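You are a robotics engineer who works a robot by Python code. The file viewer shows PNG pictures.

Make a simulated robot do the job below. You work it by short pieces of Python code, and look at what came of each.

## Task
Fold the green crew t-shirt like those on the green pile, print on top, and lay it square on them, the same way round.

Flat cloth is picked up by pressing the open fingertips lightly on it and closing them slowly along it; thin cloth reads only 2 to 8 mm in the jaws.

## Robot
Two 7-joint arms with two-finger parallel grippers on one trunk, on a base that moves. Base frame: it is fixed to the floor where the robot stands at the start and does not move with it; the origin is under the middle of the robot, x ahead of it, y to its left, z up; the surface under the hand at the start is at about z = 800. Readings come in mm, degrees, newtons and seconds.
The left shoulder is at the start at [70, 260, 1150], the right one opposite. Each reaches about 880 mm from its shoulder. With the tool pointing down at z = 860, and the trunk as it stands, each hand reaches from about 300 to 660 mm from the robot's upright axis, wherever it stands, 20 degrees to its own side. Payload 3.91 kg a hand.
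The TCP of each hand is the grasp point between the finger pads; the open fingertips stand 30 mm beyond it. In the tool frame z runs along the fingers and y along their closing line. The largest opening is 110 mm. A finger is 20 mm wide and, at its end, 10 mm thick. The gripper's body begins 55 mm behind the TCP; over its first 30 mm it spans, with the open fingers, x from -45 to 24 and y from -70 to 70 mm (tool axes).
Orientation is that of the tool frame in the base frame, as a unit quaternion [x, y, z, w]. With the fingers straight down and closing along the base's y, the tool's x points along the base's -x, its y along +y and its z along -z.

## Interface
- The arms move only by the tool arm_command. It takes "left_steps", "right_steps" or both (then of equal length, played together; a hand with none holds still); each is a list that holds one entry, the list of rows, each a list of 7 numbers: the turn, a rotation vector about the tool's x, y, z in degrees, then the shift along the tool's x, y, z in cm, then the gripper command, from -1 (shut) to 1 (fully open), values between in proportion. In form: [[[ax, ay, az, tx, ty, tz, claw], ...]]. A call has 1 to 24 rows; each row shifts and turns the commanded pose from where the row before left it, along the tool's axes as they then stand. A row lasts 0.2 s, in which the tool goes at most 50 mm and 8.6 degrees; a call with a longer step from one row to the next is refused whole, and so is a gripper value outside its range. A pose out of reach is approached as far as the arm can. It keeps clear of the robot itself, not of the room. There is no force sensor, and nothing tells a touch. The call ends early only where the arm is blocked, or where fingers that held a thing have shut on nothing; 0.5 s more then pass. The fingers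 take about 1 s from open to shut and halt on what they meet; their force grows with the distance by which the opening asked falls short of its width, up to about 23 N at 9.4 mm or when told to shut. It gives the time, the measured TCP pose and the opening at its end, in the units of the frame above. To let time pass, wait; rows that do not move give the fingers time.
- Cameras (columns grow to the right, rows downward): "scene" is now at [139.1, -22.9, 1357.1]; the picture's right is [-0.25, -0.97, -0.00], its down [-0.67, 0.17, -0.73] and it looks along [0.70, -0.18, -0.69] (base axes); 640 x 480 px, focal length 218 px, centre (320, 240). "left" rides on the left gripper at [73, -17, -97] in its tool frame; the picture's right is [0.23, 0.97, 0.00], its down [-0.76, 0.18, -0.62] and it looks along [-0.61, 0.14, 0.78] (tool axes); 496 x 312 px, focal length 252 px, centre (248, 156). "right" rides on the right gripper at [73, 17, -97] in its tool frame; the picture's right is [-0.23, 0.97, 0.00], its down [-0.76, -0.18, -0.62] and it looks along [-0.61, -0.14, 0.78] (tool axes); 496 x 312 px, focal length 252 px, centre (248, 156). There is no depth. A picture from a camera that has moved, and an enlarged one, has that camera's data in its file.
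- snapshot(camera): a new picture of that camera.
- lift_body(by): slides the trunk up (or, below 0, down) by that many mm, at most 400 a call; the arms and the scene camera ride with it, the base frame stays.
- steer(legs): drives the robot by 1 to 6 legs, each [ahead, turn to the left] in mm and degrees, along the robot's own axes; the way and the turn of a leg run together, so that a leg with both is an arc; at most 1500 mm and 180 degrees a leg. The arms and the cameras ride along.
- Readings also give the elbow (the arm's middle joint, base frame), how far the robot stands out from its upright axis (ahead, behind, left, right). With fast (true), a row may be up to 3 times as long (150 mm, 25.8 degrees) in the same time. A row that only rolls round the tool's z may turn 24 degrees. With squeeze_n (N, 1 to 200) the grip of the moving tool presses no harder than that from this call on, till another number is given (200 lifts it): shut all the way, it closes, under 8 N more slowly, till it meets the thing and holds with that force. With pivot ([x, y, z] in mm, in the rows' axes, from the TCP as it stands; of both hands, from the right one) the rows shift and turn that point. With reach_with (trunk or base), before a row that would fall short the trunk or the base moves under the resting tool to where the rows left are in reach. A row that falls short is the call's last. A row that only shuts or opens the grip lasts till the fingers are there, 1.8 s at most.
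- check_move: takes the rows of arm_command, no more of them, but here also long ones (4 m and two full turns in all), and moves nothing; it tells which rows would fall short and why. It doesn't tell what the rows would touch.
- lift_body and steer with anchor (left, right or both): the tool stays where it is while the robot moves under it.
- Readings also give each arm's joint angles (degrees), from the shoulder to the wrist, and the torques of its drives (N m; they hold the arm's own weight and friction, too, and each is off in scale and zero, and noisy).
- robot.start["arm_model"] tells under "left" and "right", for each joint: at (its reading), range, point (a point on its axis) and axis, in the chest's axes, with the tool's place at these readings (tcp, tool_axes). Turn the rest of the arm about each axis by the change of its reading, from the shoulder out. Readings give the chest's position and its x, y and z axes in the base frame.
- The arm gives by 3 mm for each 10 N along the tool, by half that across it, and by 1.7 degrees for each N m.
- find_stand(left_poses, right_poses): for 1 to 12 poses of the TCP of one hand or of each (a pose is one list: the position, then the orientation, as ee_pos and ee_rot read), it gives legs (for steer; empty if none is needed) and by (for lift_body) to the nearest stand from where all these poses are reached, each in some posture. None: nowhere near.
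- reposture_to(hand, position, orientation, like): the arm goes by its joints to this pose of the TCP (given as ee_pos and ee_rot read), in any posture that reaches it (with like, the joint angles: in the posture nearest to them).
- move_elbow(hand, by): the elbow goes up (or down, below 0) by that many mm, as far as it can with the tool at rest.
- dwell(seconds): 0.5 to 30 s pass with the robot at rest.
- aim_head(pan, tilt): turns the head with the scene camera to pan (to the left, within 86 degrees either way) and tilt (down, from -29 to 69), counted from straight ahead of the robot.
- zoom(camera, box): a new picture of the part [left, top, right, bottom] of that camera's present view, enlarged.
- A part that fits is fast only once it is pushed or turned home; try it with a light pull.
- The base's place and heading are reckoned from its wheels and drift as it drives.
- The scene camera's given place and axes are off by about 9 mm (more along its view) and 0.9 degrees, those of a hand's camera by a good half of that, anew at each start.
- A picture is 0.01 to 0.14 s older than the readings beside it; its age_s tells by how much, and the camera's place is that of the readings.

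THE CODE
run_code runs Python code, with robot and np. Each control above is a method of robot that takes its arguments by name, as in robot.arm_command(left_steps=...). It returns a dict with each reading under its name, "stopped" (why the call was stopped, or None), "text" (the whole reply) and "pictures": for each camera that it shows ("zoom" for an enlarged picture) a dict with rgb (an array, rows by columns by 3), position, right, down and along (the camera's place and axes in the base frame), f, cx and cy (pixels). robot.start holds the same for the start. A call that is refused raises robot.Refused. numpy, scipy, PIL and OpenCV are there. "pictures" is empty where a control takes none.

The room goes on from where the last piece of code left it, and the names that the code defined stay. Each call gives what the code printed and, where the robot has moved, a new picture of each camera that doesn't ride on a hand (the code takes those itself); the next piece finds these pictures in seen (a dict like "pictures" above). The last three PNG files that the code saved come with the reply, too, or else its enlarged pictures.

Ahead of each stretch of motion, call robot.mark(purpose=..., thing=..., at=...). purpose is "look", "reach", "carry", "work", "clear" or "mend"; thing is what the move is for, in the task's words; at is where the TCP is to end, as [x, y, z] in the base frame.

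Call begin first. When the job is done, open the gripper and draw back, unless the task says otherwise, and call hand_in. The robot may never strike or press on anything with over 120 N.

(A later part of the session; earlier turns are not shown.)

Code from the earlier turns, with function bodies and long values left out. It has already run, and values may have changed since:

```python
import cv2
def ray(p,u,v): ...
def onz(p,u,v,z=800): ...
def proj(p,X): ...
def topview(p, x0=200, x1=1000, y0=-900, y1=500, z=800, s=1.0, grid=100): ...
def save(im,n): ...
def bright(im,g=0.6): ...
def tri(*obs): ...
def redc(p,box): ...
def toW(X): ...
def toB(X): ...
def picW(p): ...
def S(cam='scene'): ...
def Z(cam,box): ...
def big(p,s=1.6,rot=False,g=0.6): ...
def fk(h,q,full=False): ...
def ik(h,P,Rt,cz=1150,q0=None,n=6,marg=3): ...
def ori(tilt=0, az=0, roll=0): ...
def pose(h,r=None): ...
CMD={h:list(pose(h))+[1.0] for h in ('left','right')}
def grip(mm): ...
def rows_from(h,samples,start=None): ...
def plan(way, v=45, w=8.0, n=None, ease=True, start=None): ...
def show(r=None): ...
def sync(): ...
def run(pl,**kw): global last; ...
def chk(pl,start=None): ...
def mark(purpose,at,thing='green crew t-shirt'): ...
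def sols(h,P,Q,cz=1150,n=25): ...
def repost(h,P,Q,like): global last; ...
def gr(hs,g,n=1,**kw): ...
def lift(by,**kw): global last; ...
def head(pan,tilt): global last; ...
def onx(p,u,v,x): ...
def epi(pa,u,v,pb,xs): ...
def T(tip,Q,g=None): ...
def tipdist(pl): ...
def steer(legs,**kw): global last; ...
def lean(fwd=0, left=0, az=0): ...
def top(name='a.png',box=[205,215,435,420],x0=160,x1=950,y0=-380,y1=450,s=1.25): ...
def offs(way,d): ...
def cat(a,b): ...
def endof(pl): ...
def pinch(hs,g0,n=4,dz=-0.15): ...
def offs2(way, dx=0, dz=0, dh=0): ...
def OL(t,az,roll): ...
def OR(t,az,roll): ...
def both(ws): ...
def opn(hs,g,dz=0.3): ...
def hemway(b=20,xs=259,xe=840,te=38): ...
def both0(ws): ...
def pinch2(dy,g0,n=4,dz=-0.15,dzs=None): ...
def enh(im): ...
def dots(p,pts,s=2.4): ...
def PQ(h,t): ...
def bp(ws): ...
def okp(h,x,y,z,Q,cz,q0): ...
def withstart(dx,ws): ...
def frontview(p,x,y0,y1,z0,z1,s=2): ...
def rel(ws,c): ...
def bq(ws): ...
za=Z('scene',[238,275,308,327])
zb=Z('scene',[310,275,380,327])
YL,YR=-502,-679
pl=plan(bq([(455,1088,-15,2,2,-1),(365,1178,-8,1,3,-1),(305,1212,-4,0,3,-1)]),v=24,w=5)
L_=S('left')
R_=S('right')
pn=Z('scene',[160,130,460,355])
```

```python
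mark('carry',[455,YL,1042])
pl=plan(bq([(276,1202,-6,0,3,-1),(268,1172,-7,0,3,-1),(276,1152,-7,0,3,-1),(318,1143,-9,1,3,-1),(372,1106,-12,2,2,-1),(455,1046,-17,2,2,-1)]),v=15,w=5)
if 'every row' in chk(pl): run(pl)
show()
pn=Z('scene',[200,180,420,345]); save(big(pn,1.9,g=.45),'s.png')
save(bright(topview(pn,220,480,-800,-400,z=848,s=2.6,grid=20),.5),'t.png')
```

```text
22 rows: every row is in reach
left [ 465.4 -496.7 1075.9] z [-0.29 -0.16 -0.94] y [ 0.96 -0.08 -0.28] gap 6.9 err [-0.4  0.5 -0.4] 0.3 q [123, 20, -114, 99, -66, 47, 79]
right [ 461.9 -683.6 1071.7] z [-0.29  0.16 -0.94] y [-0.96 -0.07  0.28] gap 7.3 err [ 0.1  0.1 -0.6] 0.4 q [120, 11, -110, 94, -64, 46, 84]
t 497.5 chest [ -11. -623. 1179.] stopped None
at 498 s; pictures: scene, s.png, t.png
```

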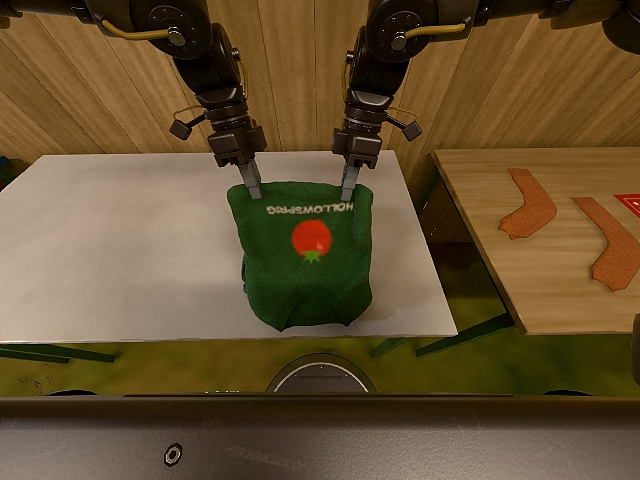

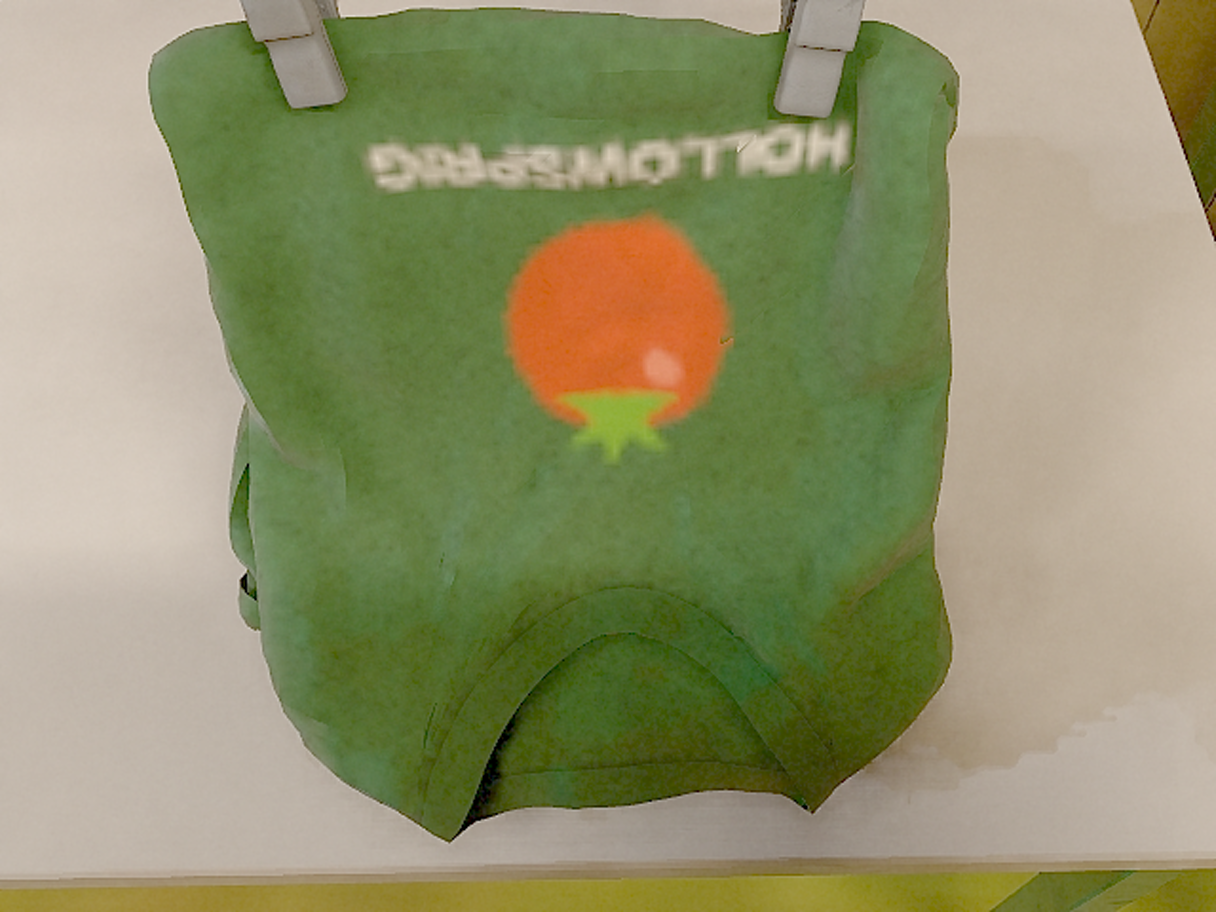

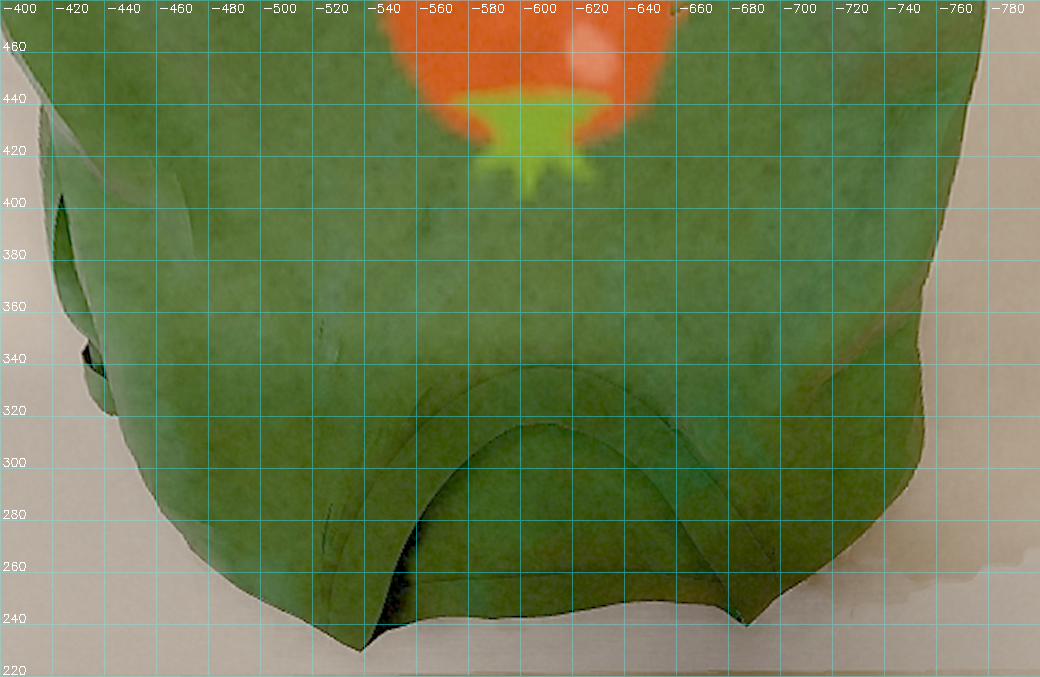

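```python
mark('carry',[548,YL,985])
YL,YR=-501,-678
pl=plan(bq([(505,1018,-19,3,2,-1),(547,984,-19,4,1,-1)]),v=14,w=5)
if 'every row' in chk(pl): run(pl)
show()
pn=Z('scene',[200,170,420,335]); save(big(pn,1.9,g=.45),'s.png')
save(bright(topview(pn,220,560,-800,-380,z=848,s=2.6,grid=20),.5),'t.png')
```

```text
10 rows: every row is in reach
left [ 560.3 -495.7 1012.5] z [-0.32 -0.16 -0.93] y [ 0.95 -0.07 -0.32] gap 6.9 err [-0.5  0.5 -0.5] 0.2 q [115, 8, -129, 70, -65, 56, 59]
right [ 552.8 -682.3 1010.5] z [-0.32  0.16 -0.93] y [-0.95 -0.07  0.32] gap 7.3 err [ 0.   0.4 -0.5] 0.2 q [114, -1, -128, 66, -61, 58, 66]
t 500.1 chest [ -11. -623. 1179.] stopped None
at 500 s; pictures: scene, s.png, t.png
```

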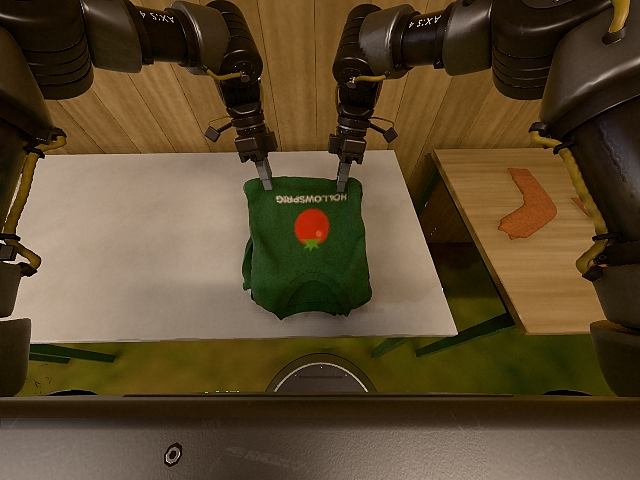

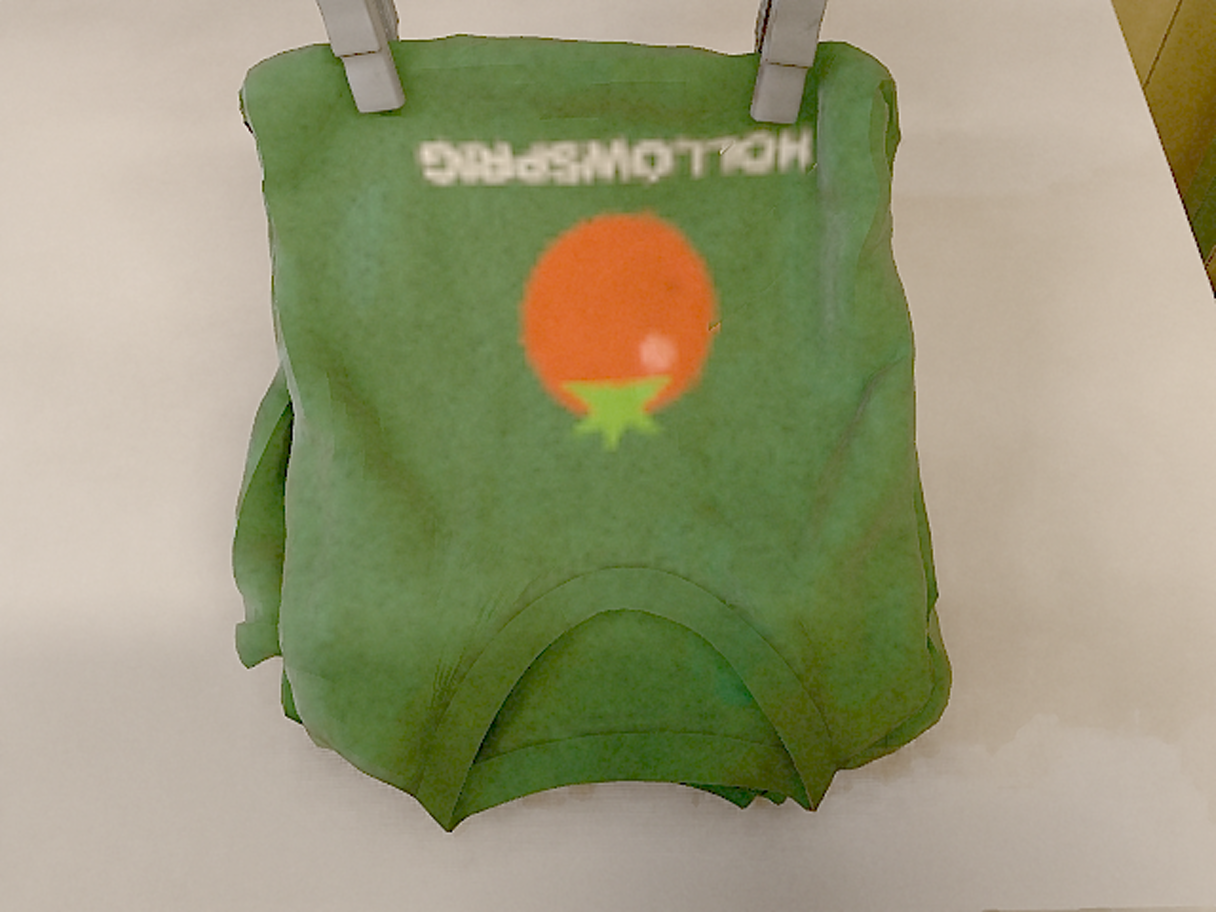

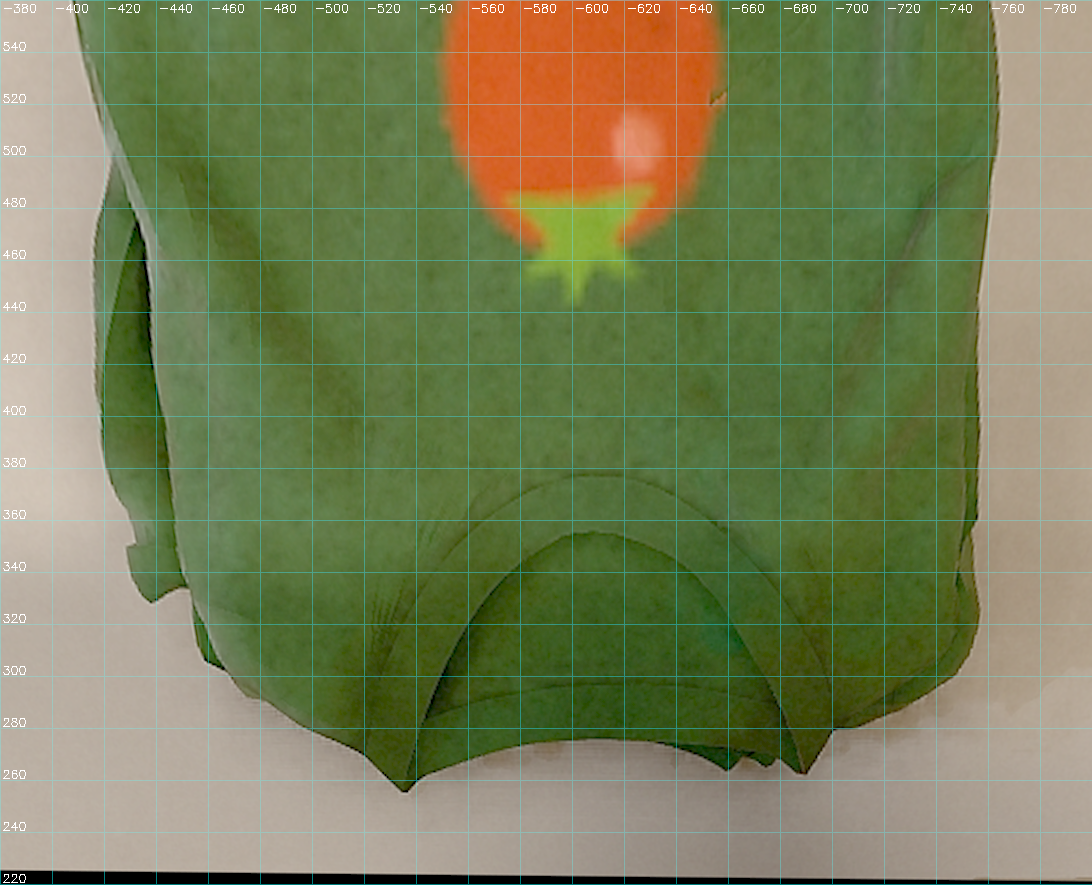

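```python
mark('carry',[580,YL,880])
pl=plan(bq([(570,936,-20,4,0,-1),(580,880,-20,4,0,-1)]),v=16,w=5)
if 'every row' in chk(pl): run(pl)
show()
L_=S('left');R_=S('right')
save(np.vstack([big(L_,2,g=.5),big(R_,2,g=.5)]),'l.png')
pn=Z('scene',[200,170,420,335]); save(big(pn,1.9,g=.45),'s.png')
save(bright(topview(pn,220,680,-800,-380,z=870,s=2.2,grid=20),.5),'t.png')
```

```text
9 rows: every row is in reach
left [ 594.  -496.2  907.9] z [-0.34 -0.16 -0.93] y [ 0.94 -0.08 -0.33] gap 6.9 err [-0.3  0.1  0.1] 0.2 q [102, 1, -137, 54, -60, 58, 54]
right [ 586.4 -682.2  907.8] z [-0.34  0.15 -0.93] y [-0.94 -0.07  0.33] gap 7.5 err [0.1 0.5 0. ] 0.3 q [101, -8, -139, 49, -55, 62, 62]
t 502.5 chest [ -11. -623. 1179.] stopped None
at 503 s; pictures: scene, l.png, s.png, t.png
```

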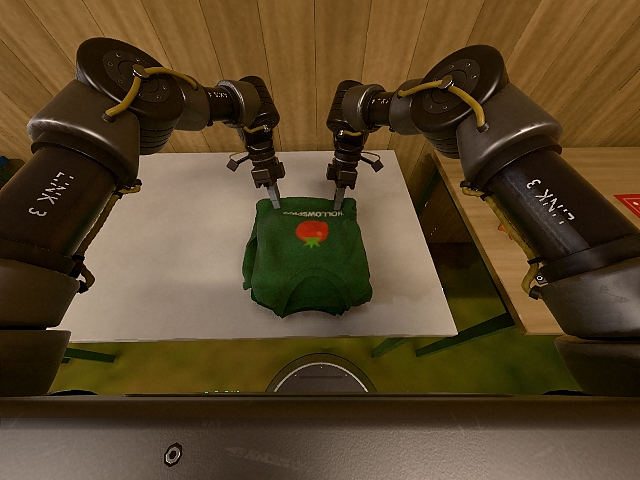

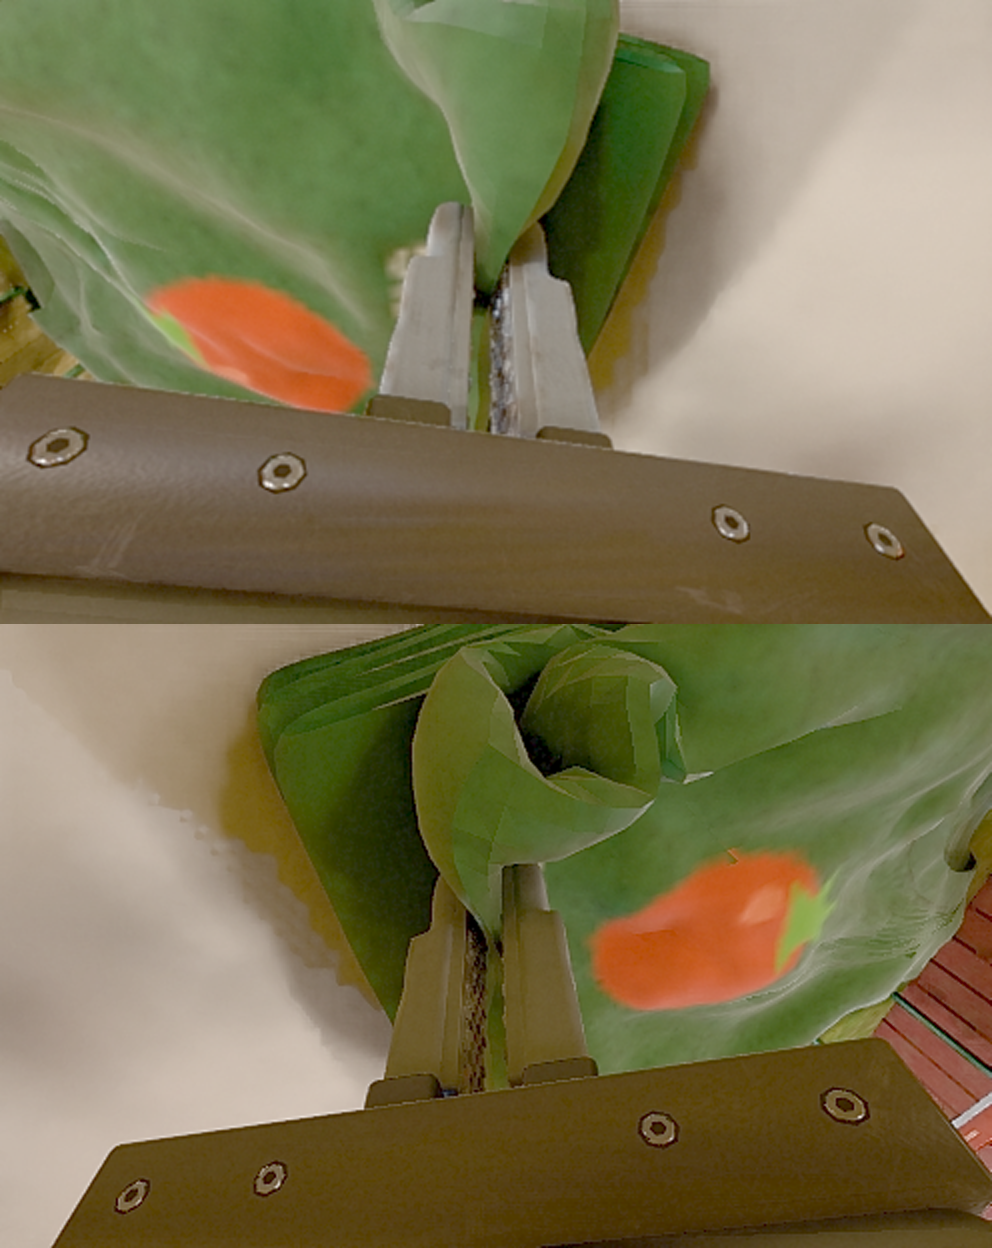

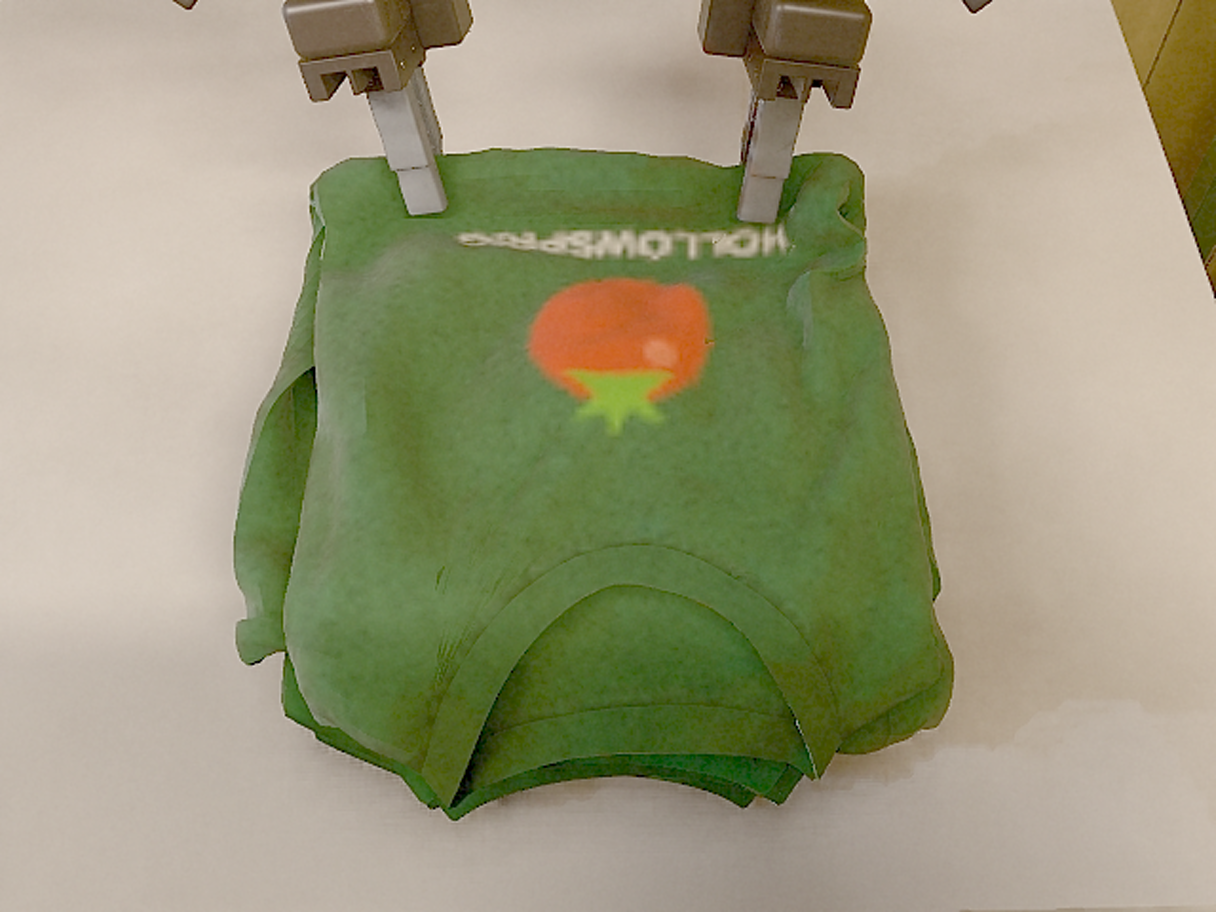

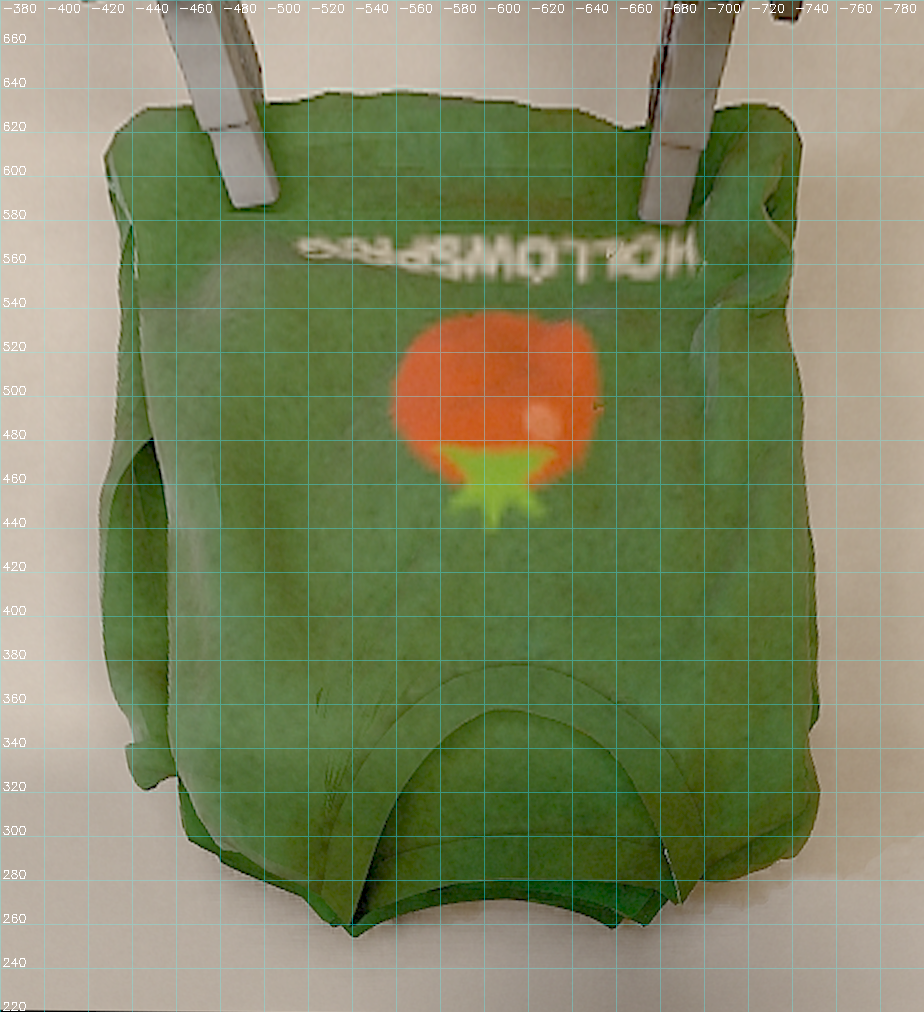

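```python
print(CMD)
ps=S('scene'); pn=Z('scene',[200,170,420,335])
save(big(pn,1),'a.png') if False else None
```

```text
{'left': [array([ 594.29660533, -496.27863913,  907.77928491]), Rotation.from_matrix(array([[ 0.01513444,  0.93913304, -0.34322018],
                            [ 0.98480775, -0.07338689, -0.1573787 ],
                            [-0.17298739, -0.33562405, -0.92597616]])), -1.0], 'right': [array([ 586.29660533, -682.72136087,  907.77928491]), Rotation.from_matrix(array([[ 0.01513444, -0.93913304, -0.34322018],
                            [-0.98480775, -0.07338689,  0.1573787 ],
                            [-0.17298739,  0.33562405, -0.92597616]])), -1.0]}
at 507 s; pictures: 837_zoom.png
```

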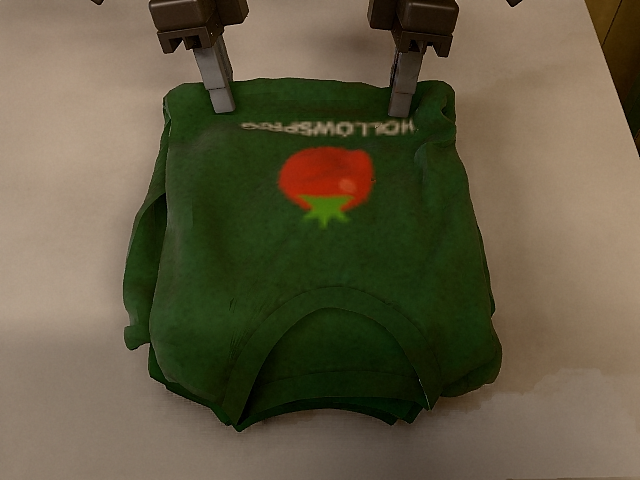

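```python
pl_=S('left'); pr_=S('right')
import PIL.Image as I
I.fromarray(np.hstack([cv2.resize(pl_['rgb'],None,fx=1.6,fy=1.6),cv2.resize(pr_['rgb'],None,fx=1.6,fy=1.6)])).save('h.png')
I.fromarray(topview(pn,220,680,-800,-380,z=865,s=2.2,grid=20)).save('t.png')
g=grip(36)
st={'left':[CMD['left'][0]+[0,0,3],CMD['left'][1],g],'right':[CMD['right'][0]+[0,0,3],CMD['right'][1],g]}
pl=plan(bq([(600,888,-17,4,0,g),(630,898,-8,4,0,g),(645,925,0,4,0,g),(630,975,5,4,0,g)]),v=22,w=5,start=st)
chk(pl)
```

```text
8 rows: every row is in reach
at 507 s; pictures: scene, h.png, t.png
```

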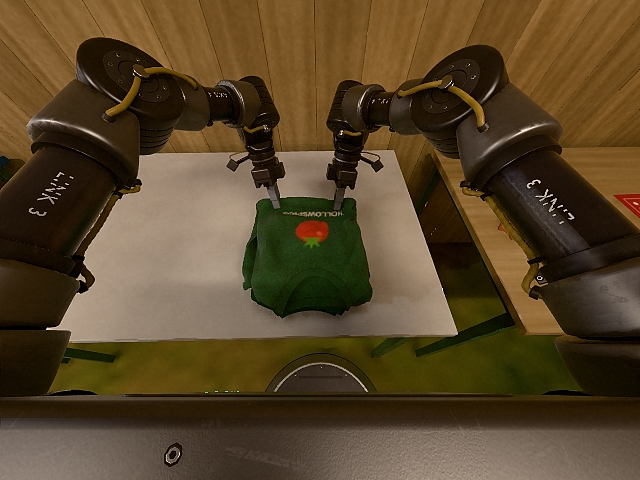

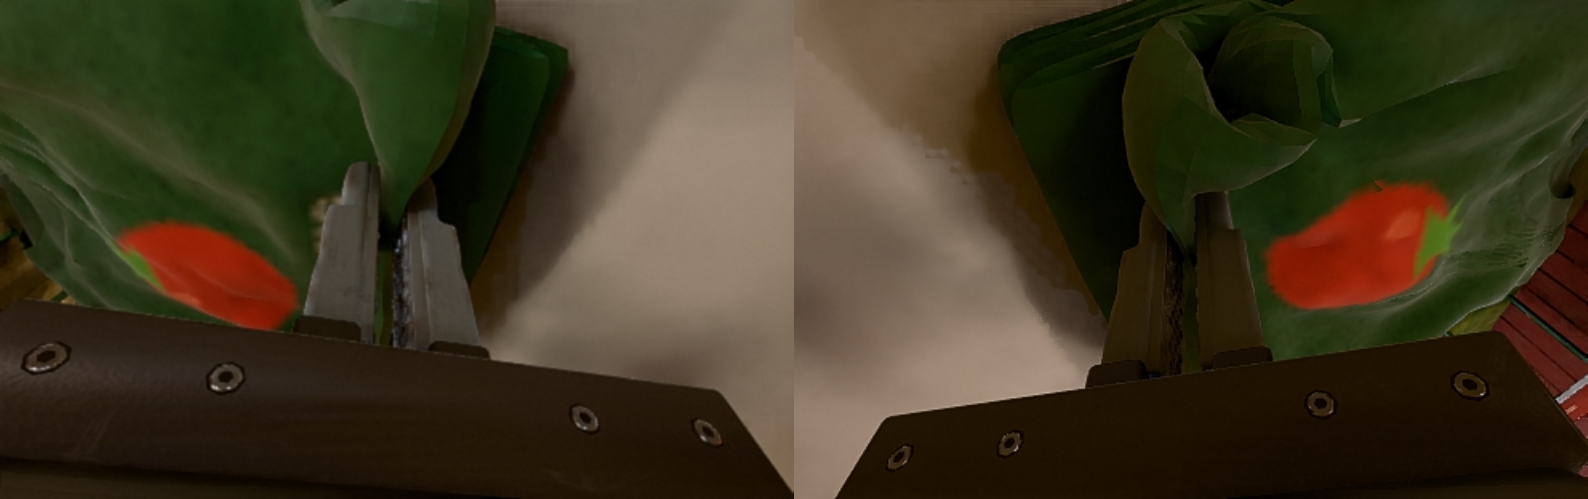

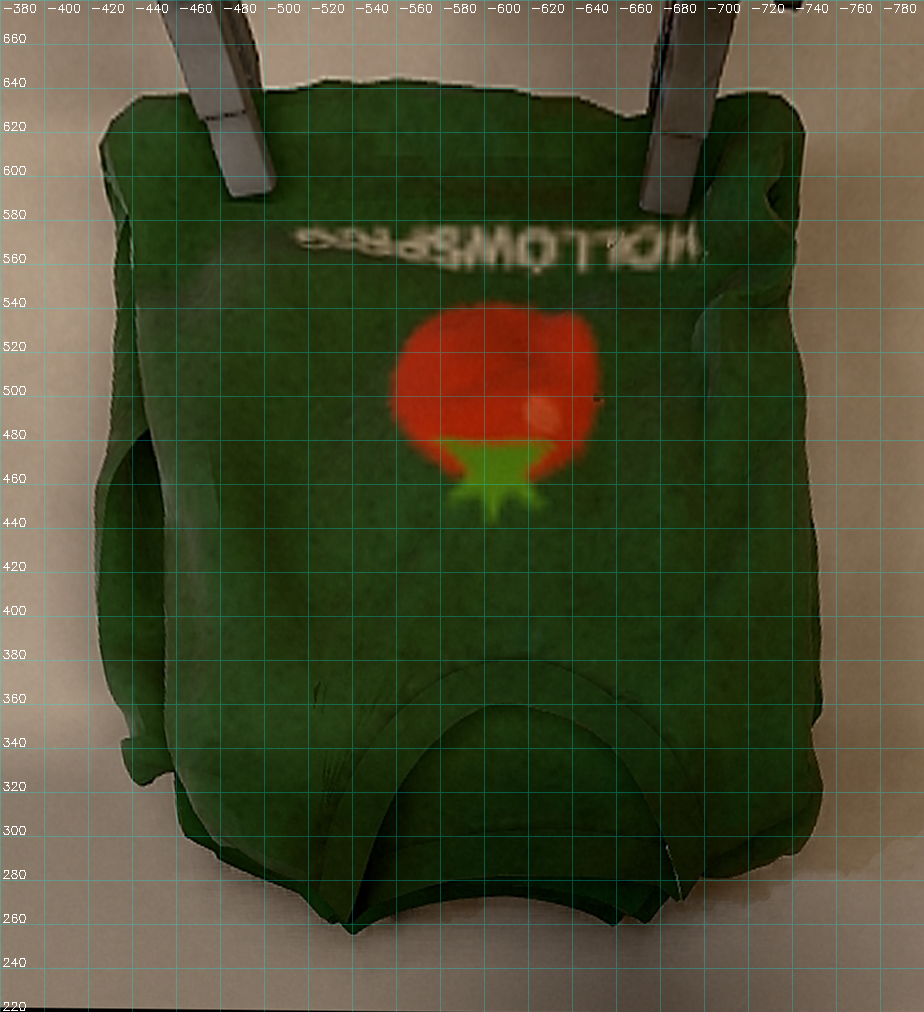

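```python
mark('clear',[630,-590,1000])
opn(['left','right'],36,dz=1.0)
show()
pl_=S('left'); pr_=S('right')
I.fromarray(np.hstack([cv2.resize(pl_['rgb'],None,fx=1.6,fy=1.6),cv2.resize(pr_['rgb'],None,fx=1.6,fy=1.6)])).save('h.png')
pn=Z('scene',[200,170,420,335])
I.fromarray(topview(pn,220,680,-800,-380,z=865,s=2.2,grid=20)).save('t.png')
```

```text
left [ 594.2 -496.1  910.3] z [-0.34 -0.16 -0.93] y [ 0.94 -0.08 -0.33] gap 35.9 err [-0.1  0.2 -0.5] 0.2 q [102, 1, -137, 54, -60, 58, 54]
right [ 585.7 -682.2  910. ] z [-0.34  0.15 -0.93] y [-0.94 -0.07  0.33] gap 35.5 err [-0.6  0.5 -0.8] 0.3 q [101, -8, -138, 50, -56, 62, 62]
t 512.7 chest [ -11. -623. 1179.] stopped None
at 513 s; pictures: scene, h.png, t.png
```

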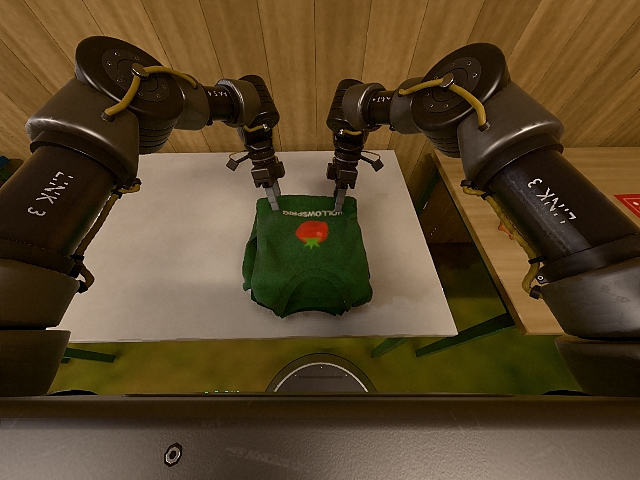

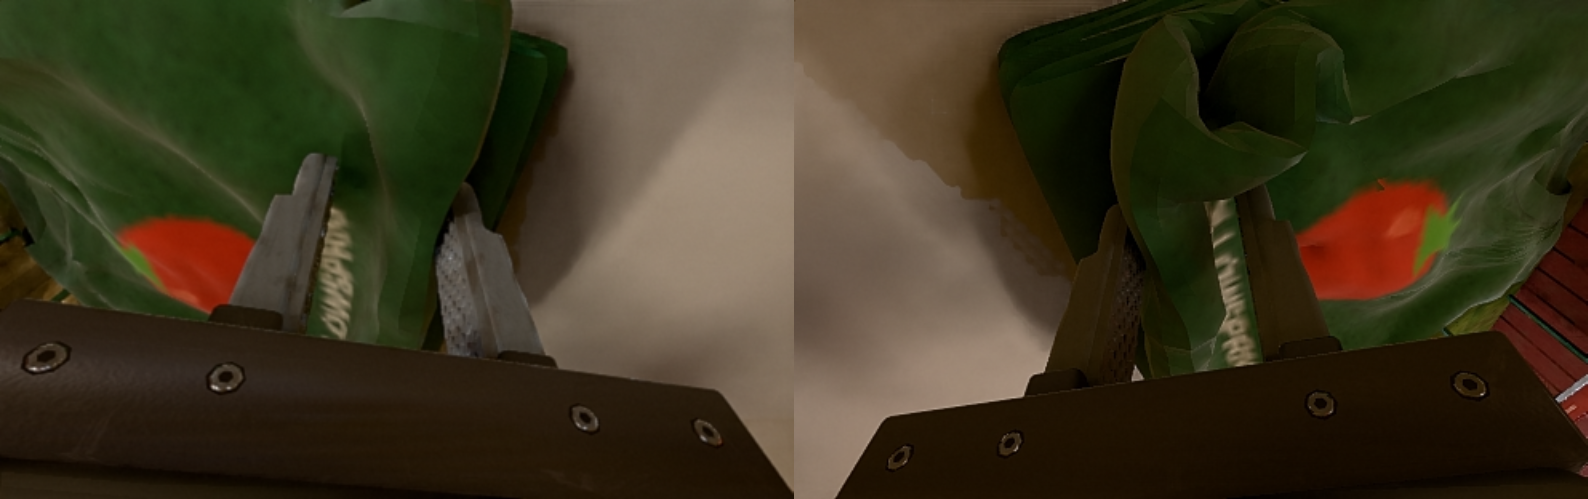

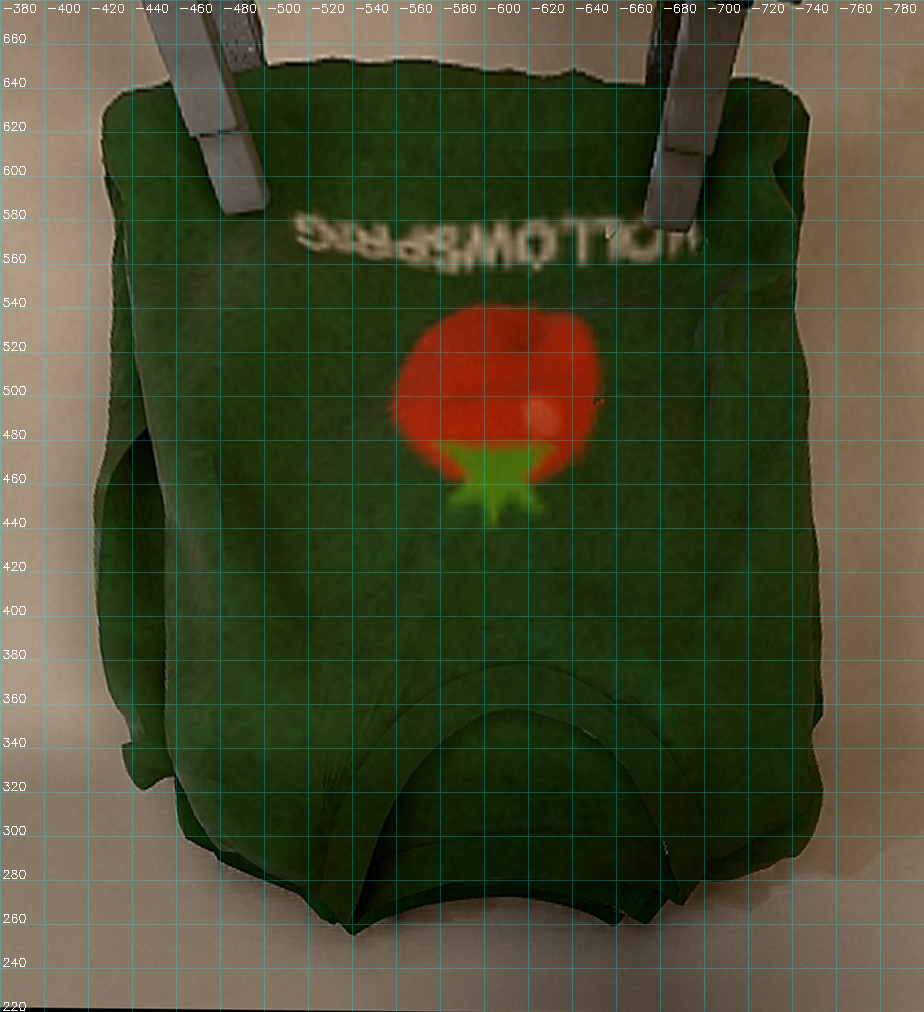

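```python
g=grip(36)
pl=plan(bq([(600,884,-17,4,0,g),(622,887,-12,4,0,g)]),v=14,w=4)
if 'every row' in chk(pl): run(pl)
show()
def look3(z=865):
    global pn,pl_,pr_
    pl_=S('left'); pr_=S('right')
    I.fromarray(np.hstack([cv2.resize(pl_['rgb'],None,fx=1.6,fy=1.6),cv2.resize(pr_['rgb'],None,fx=1.6,fy=1.6)])).save('h.png')
    pn=Z('scene',[200,170,420,335])
    I.fromarray(topview(pn,220,680,-800,-380,z=z,s=2.2,grid=20)).save('t.png')
look3()
```

```text
4 rows: every row is in reach
left [ 632.4 -496.1  915.9] z [-0.21 -0.16 -0.96] y [ 0.98 -0.07 -0.2 ] gap 35.9 err [ 0.1  0.1 -0. ] 0.1 q [102, 0, -138, 49, -57, 54, 53]
right [ 624.7 -682.8  915.1] z [-0.21  0.16 -0.96] y [-0.98 -0.07  0.2 ] gap 35.5 err [ 0.3 -0.1 -0.8] 0.2 q [101, -9, -140, 44, -53, 58, 61]
t 514.0 chest [ -11. -623. 1179.] stopped None
at 514 s; pictures: scene, h.png, t.png
```

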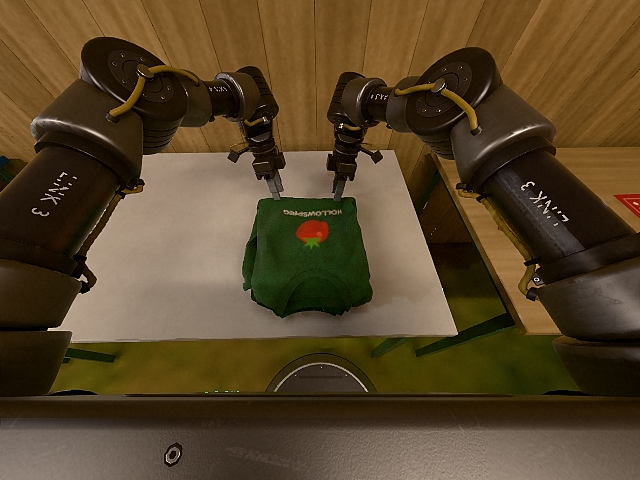

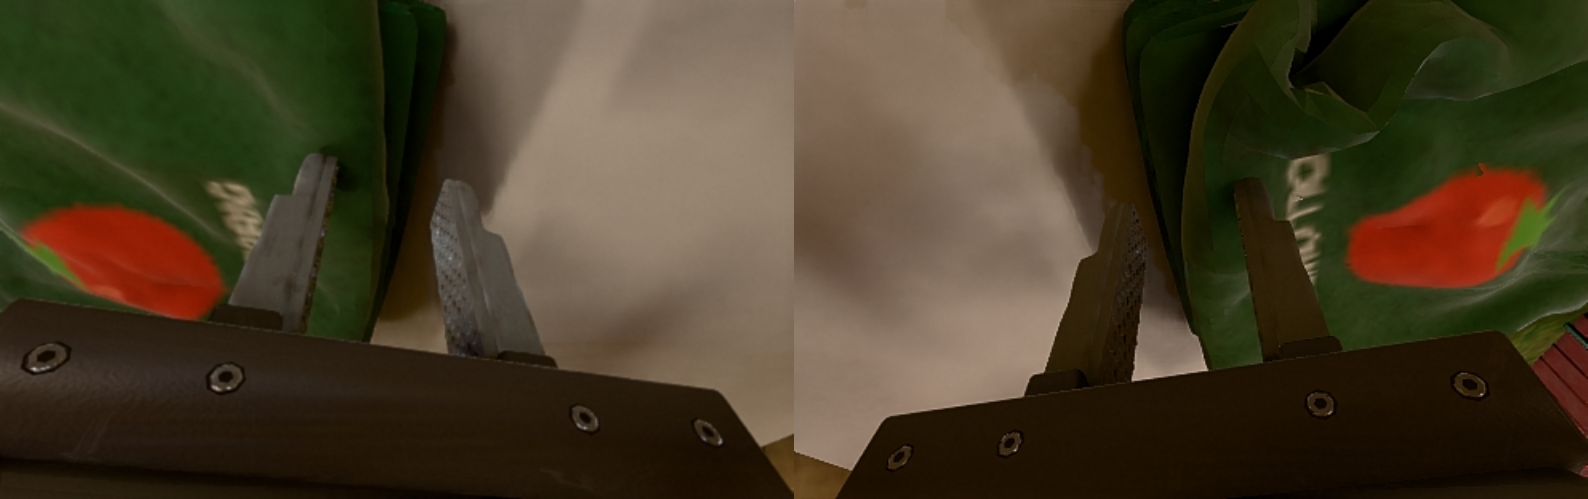

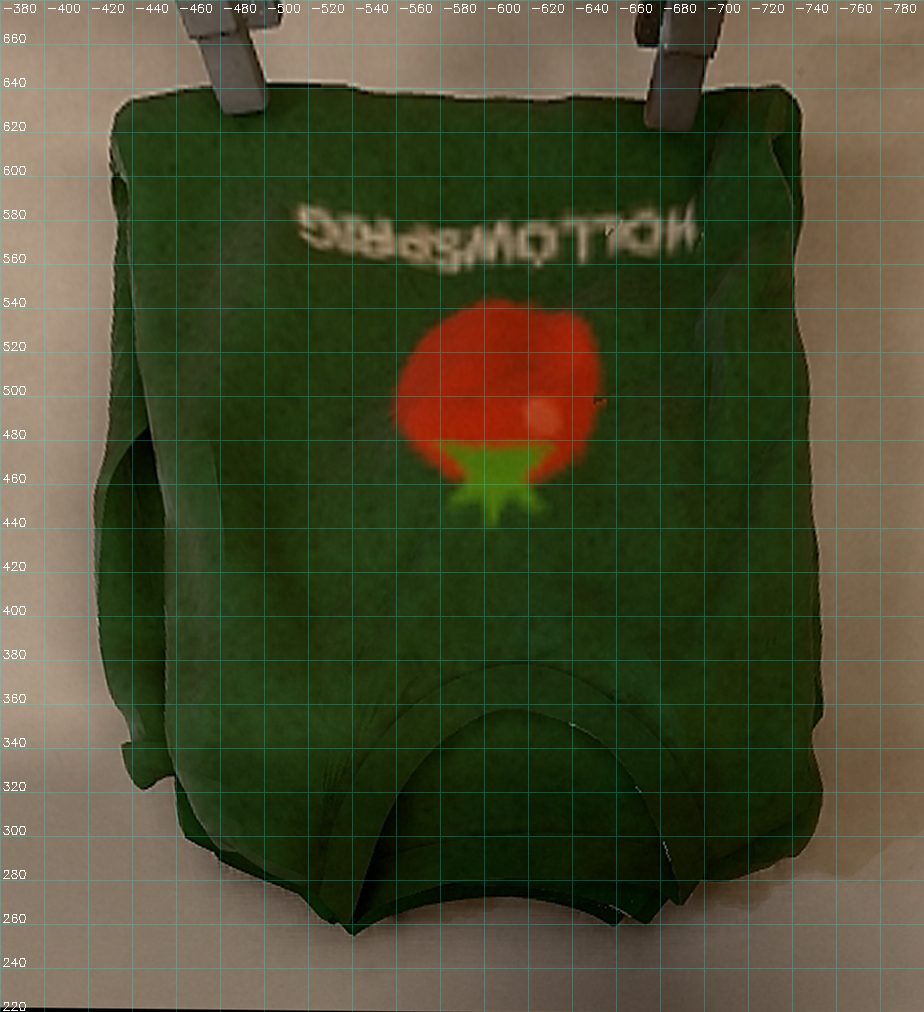

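```python
g=grip(36)
pl=plan(bp([(626,-497,-682,915,-9,g),(605,-470,-705,965,-5,g)]),v=30,w=4)
if 'every row' in chk(pl): run(pl)
show(); look3(875)
```

```text
5 rows: every row is in reach
left [ 608.4 -465.4  994.4] z [-0.09 -0.16 -0.98] y [ 0.99 -0.07 -0.08] gap 35.9 err [ 0.6 -0.1 -0.1] 0.2 q [112, 14, -124, 71, -64, 38, 56]
right [ 607.8 -709.1  994.2] z [-0.1   0.16 -0.98] y [-0.99 -0.07  0.09] gap 35.5 err [ 0.   0.7 -0.3] 0.4 q [113, 2, -129, 67, -56, 44, 66]
t 515.8 chest [ -10. -623. 1180.] stopped None
at 516 s; pictures: scene, h.png, t.png
```

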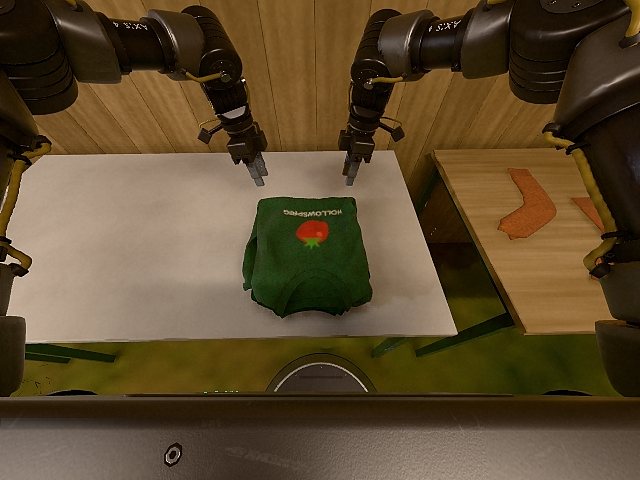

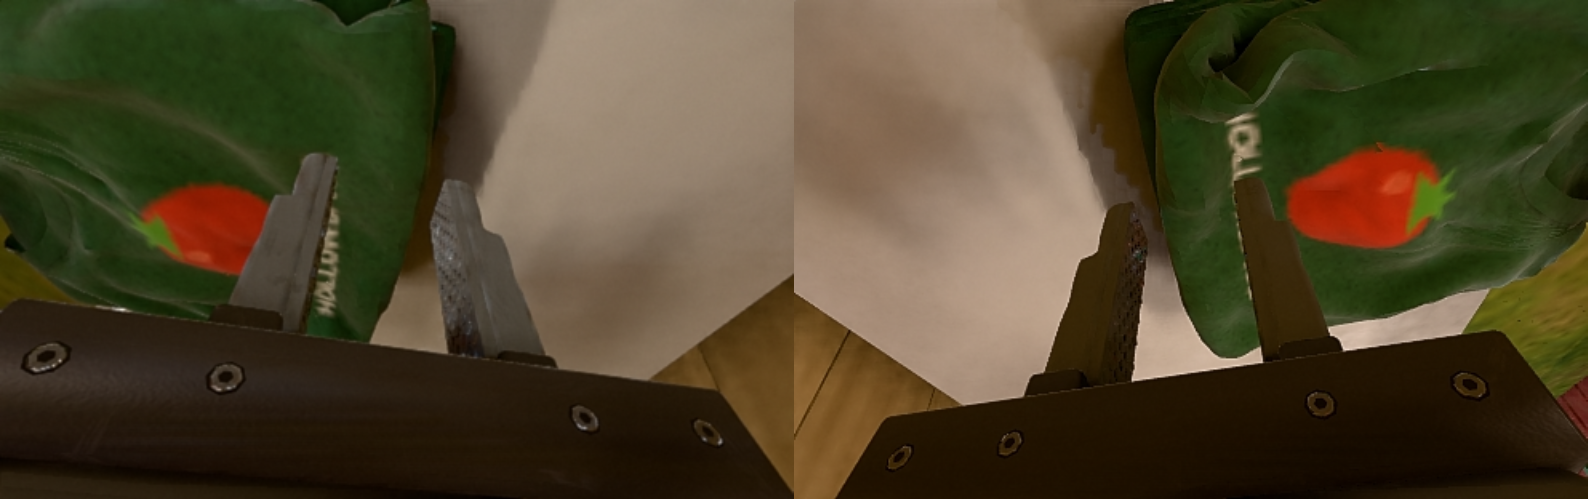

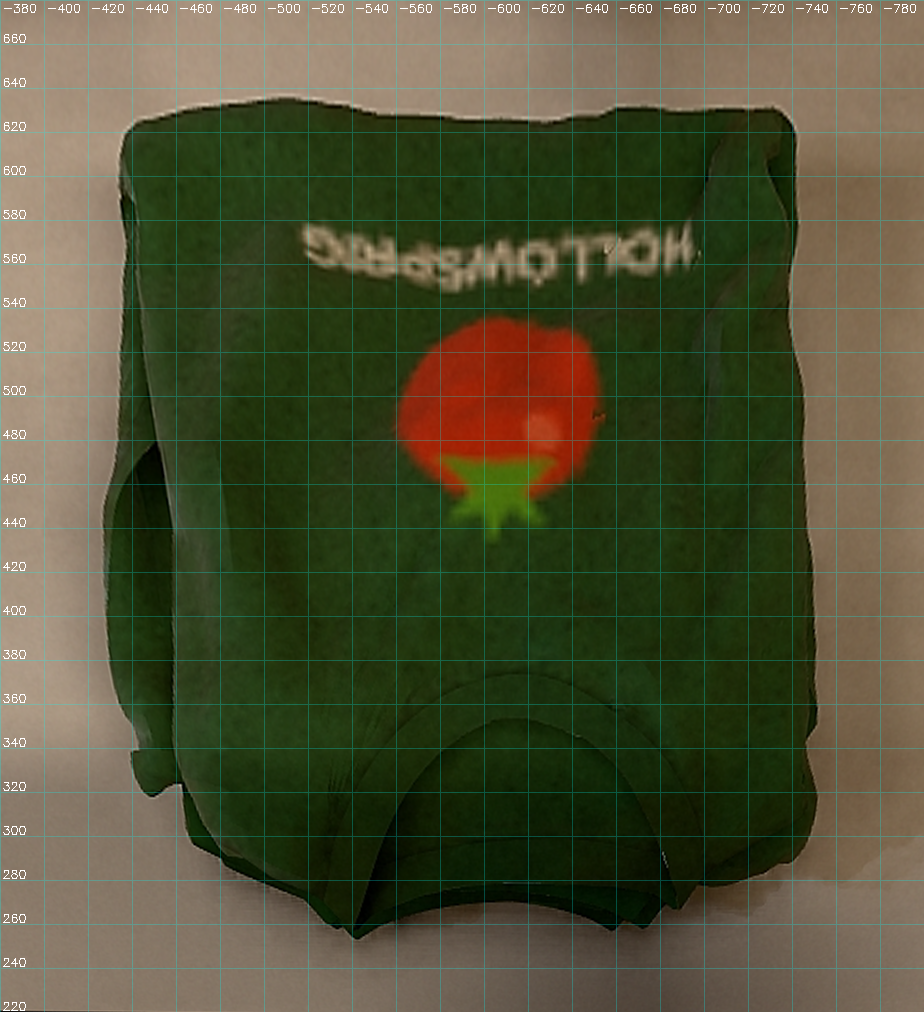

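```python
zr=Z('right',[200,0,440,150])
zs=Z('scene',[320,185,390,250])
zl=Z('left',[0,60,250,220])
def G(im,g=0.6): return (255*(im/255.)**g).astype(np.uint8)
I.fromarray(cv2.resize(G(zr['rgb']),None,fx=2,fy=2)).save('a.png')
I.fromarray(cv2.resize(G(zs['rgb']),None,fx=1.6,fy=1.6)).save('b.png')
I.fromarray(cv2.resize(G(zl['rgb']),None,fx=2,fy=2)).save('c.png')
print(zr['rgb'].shape,zs['rgb'].shape,zl['rgb'].shape)
```

```text
(312, 496, 3) (480, 640, 3) (312, 496, 3)
at 516 s; pictures: a.png, b.png, c.png
```

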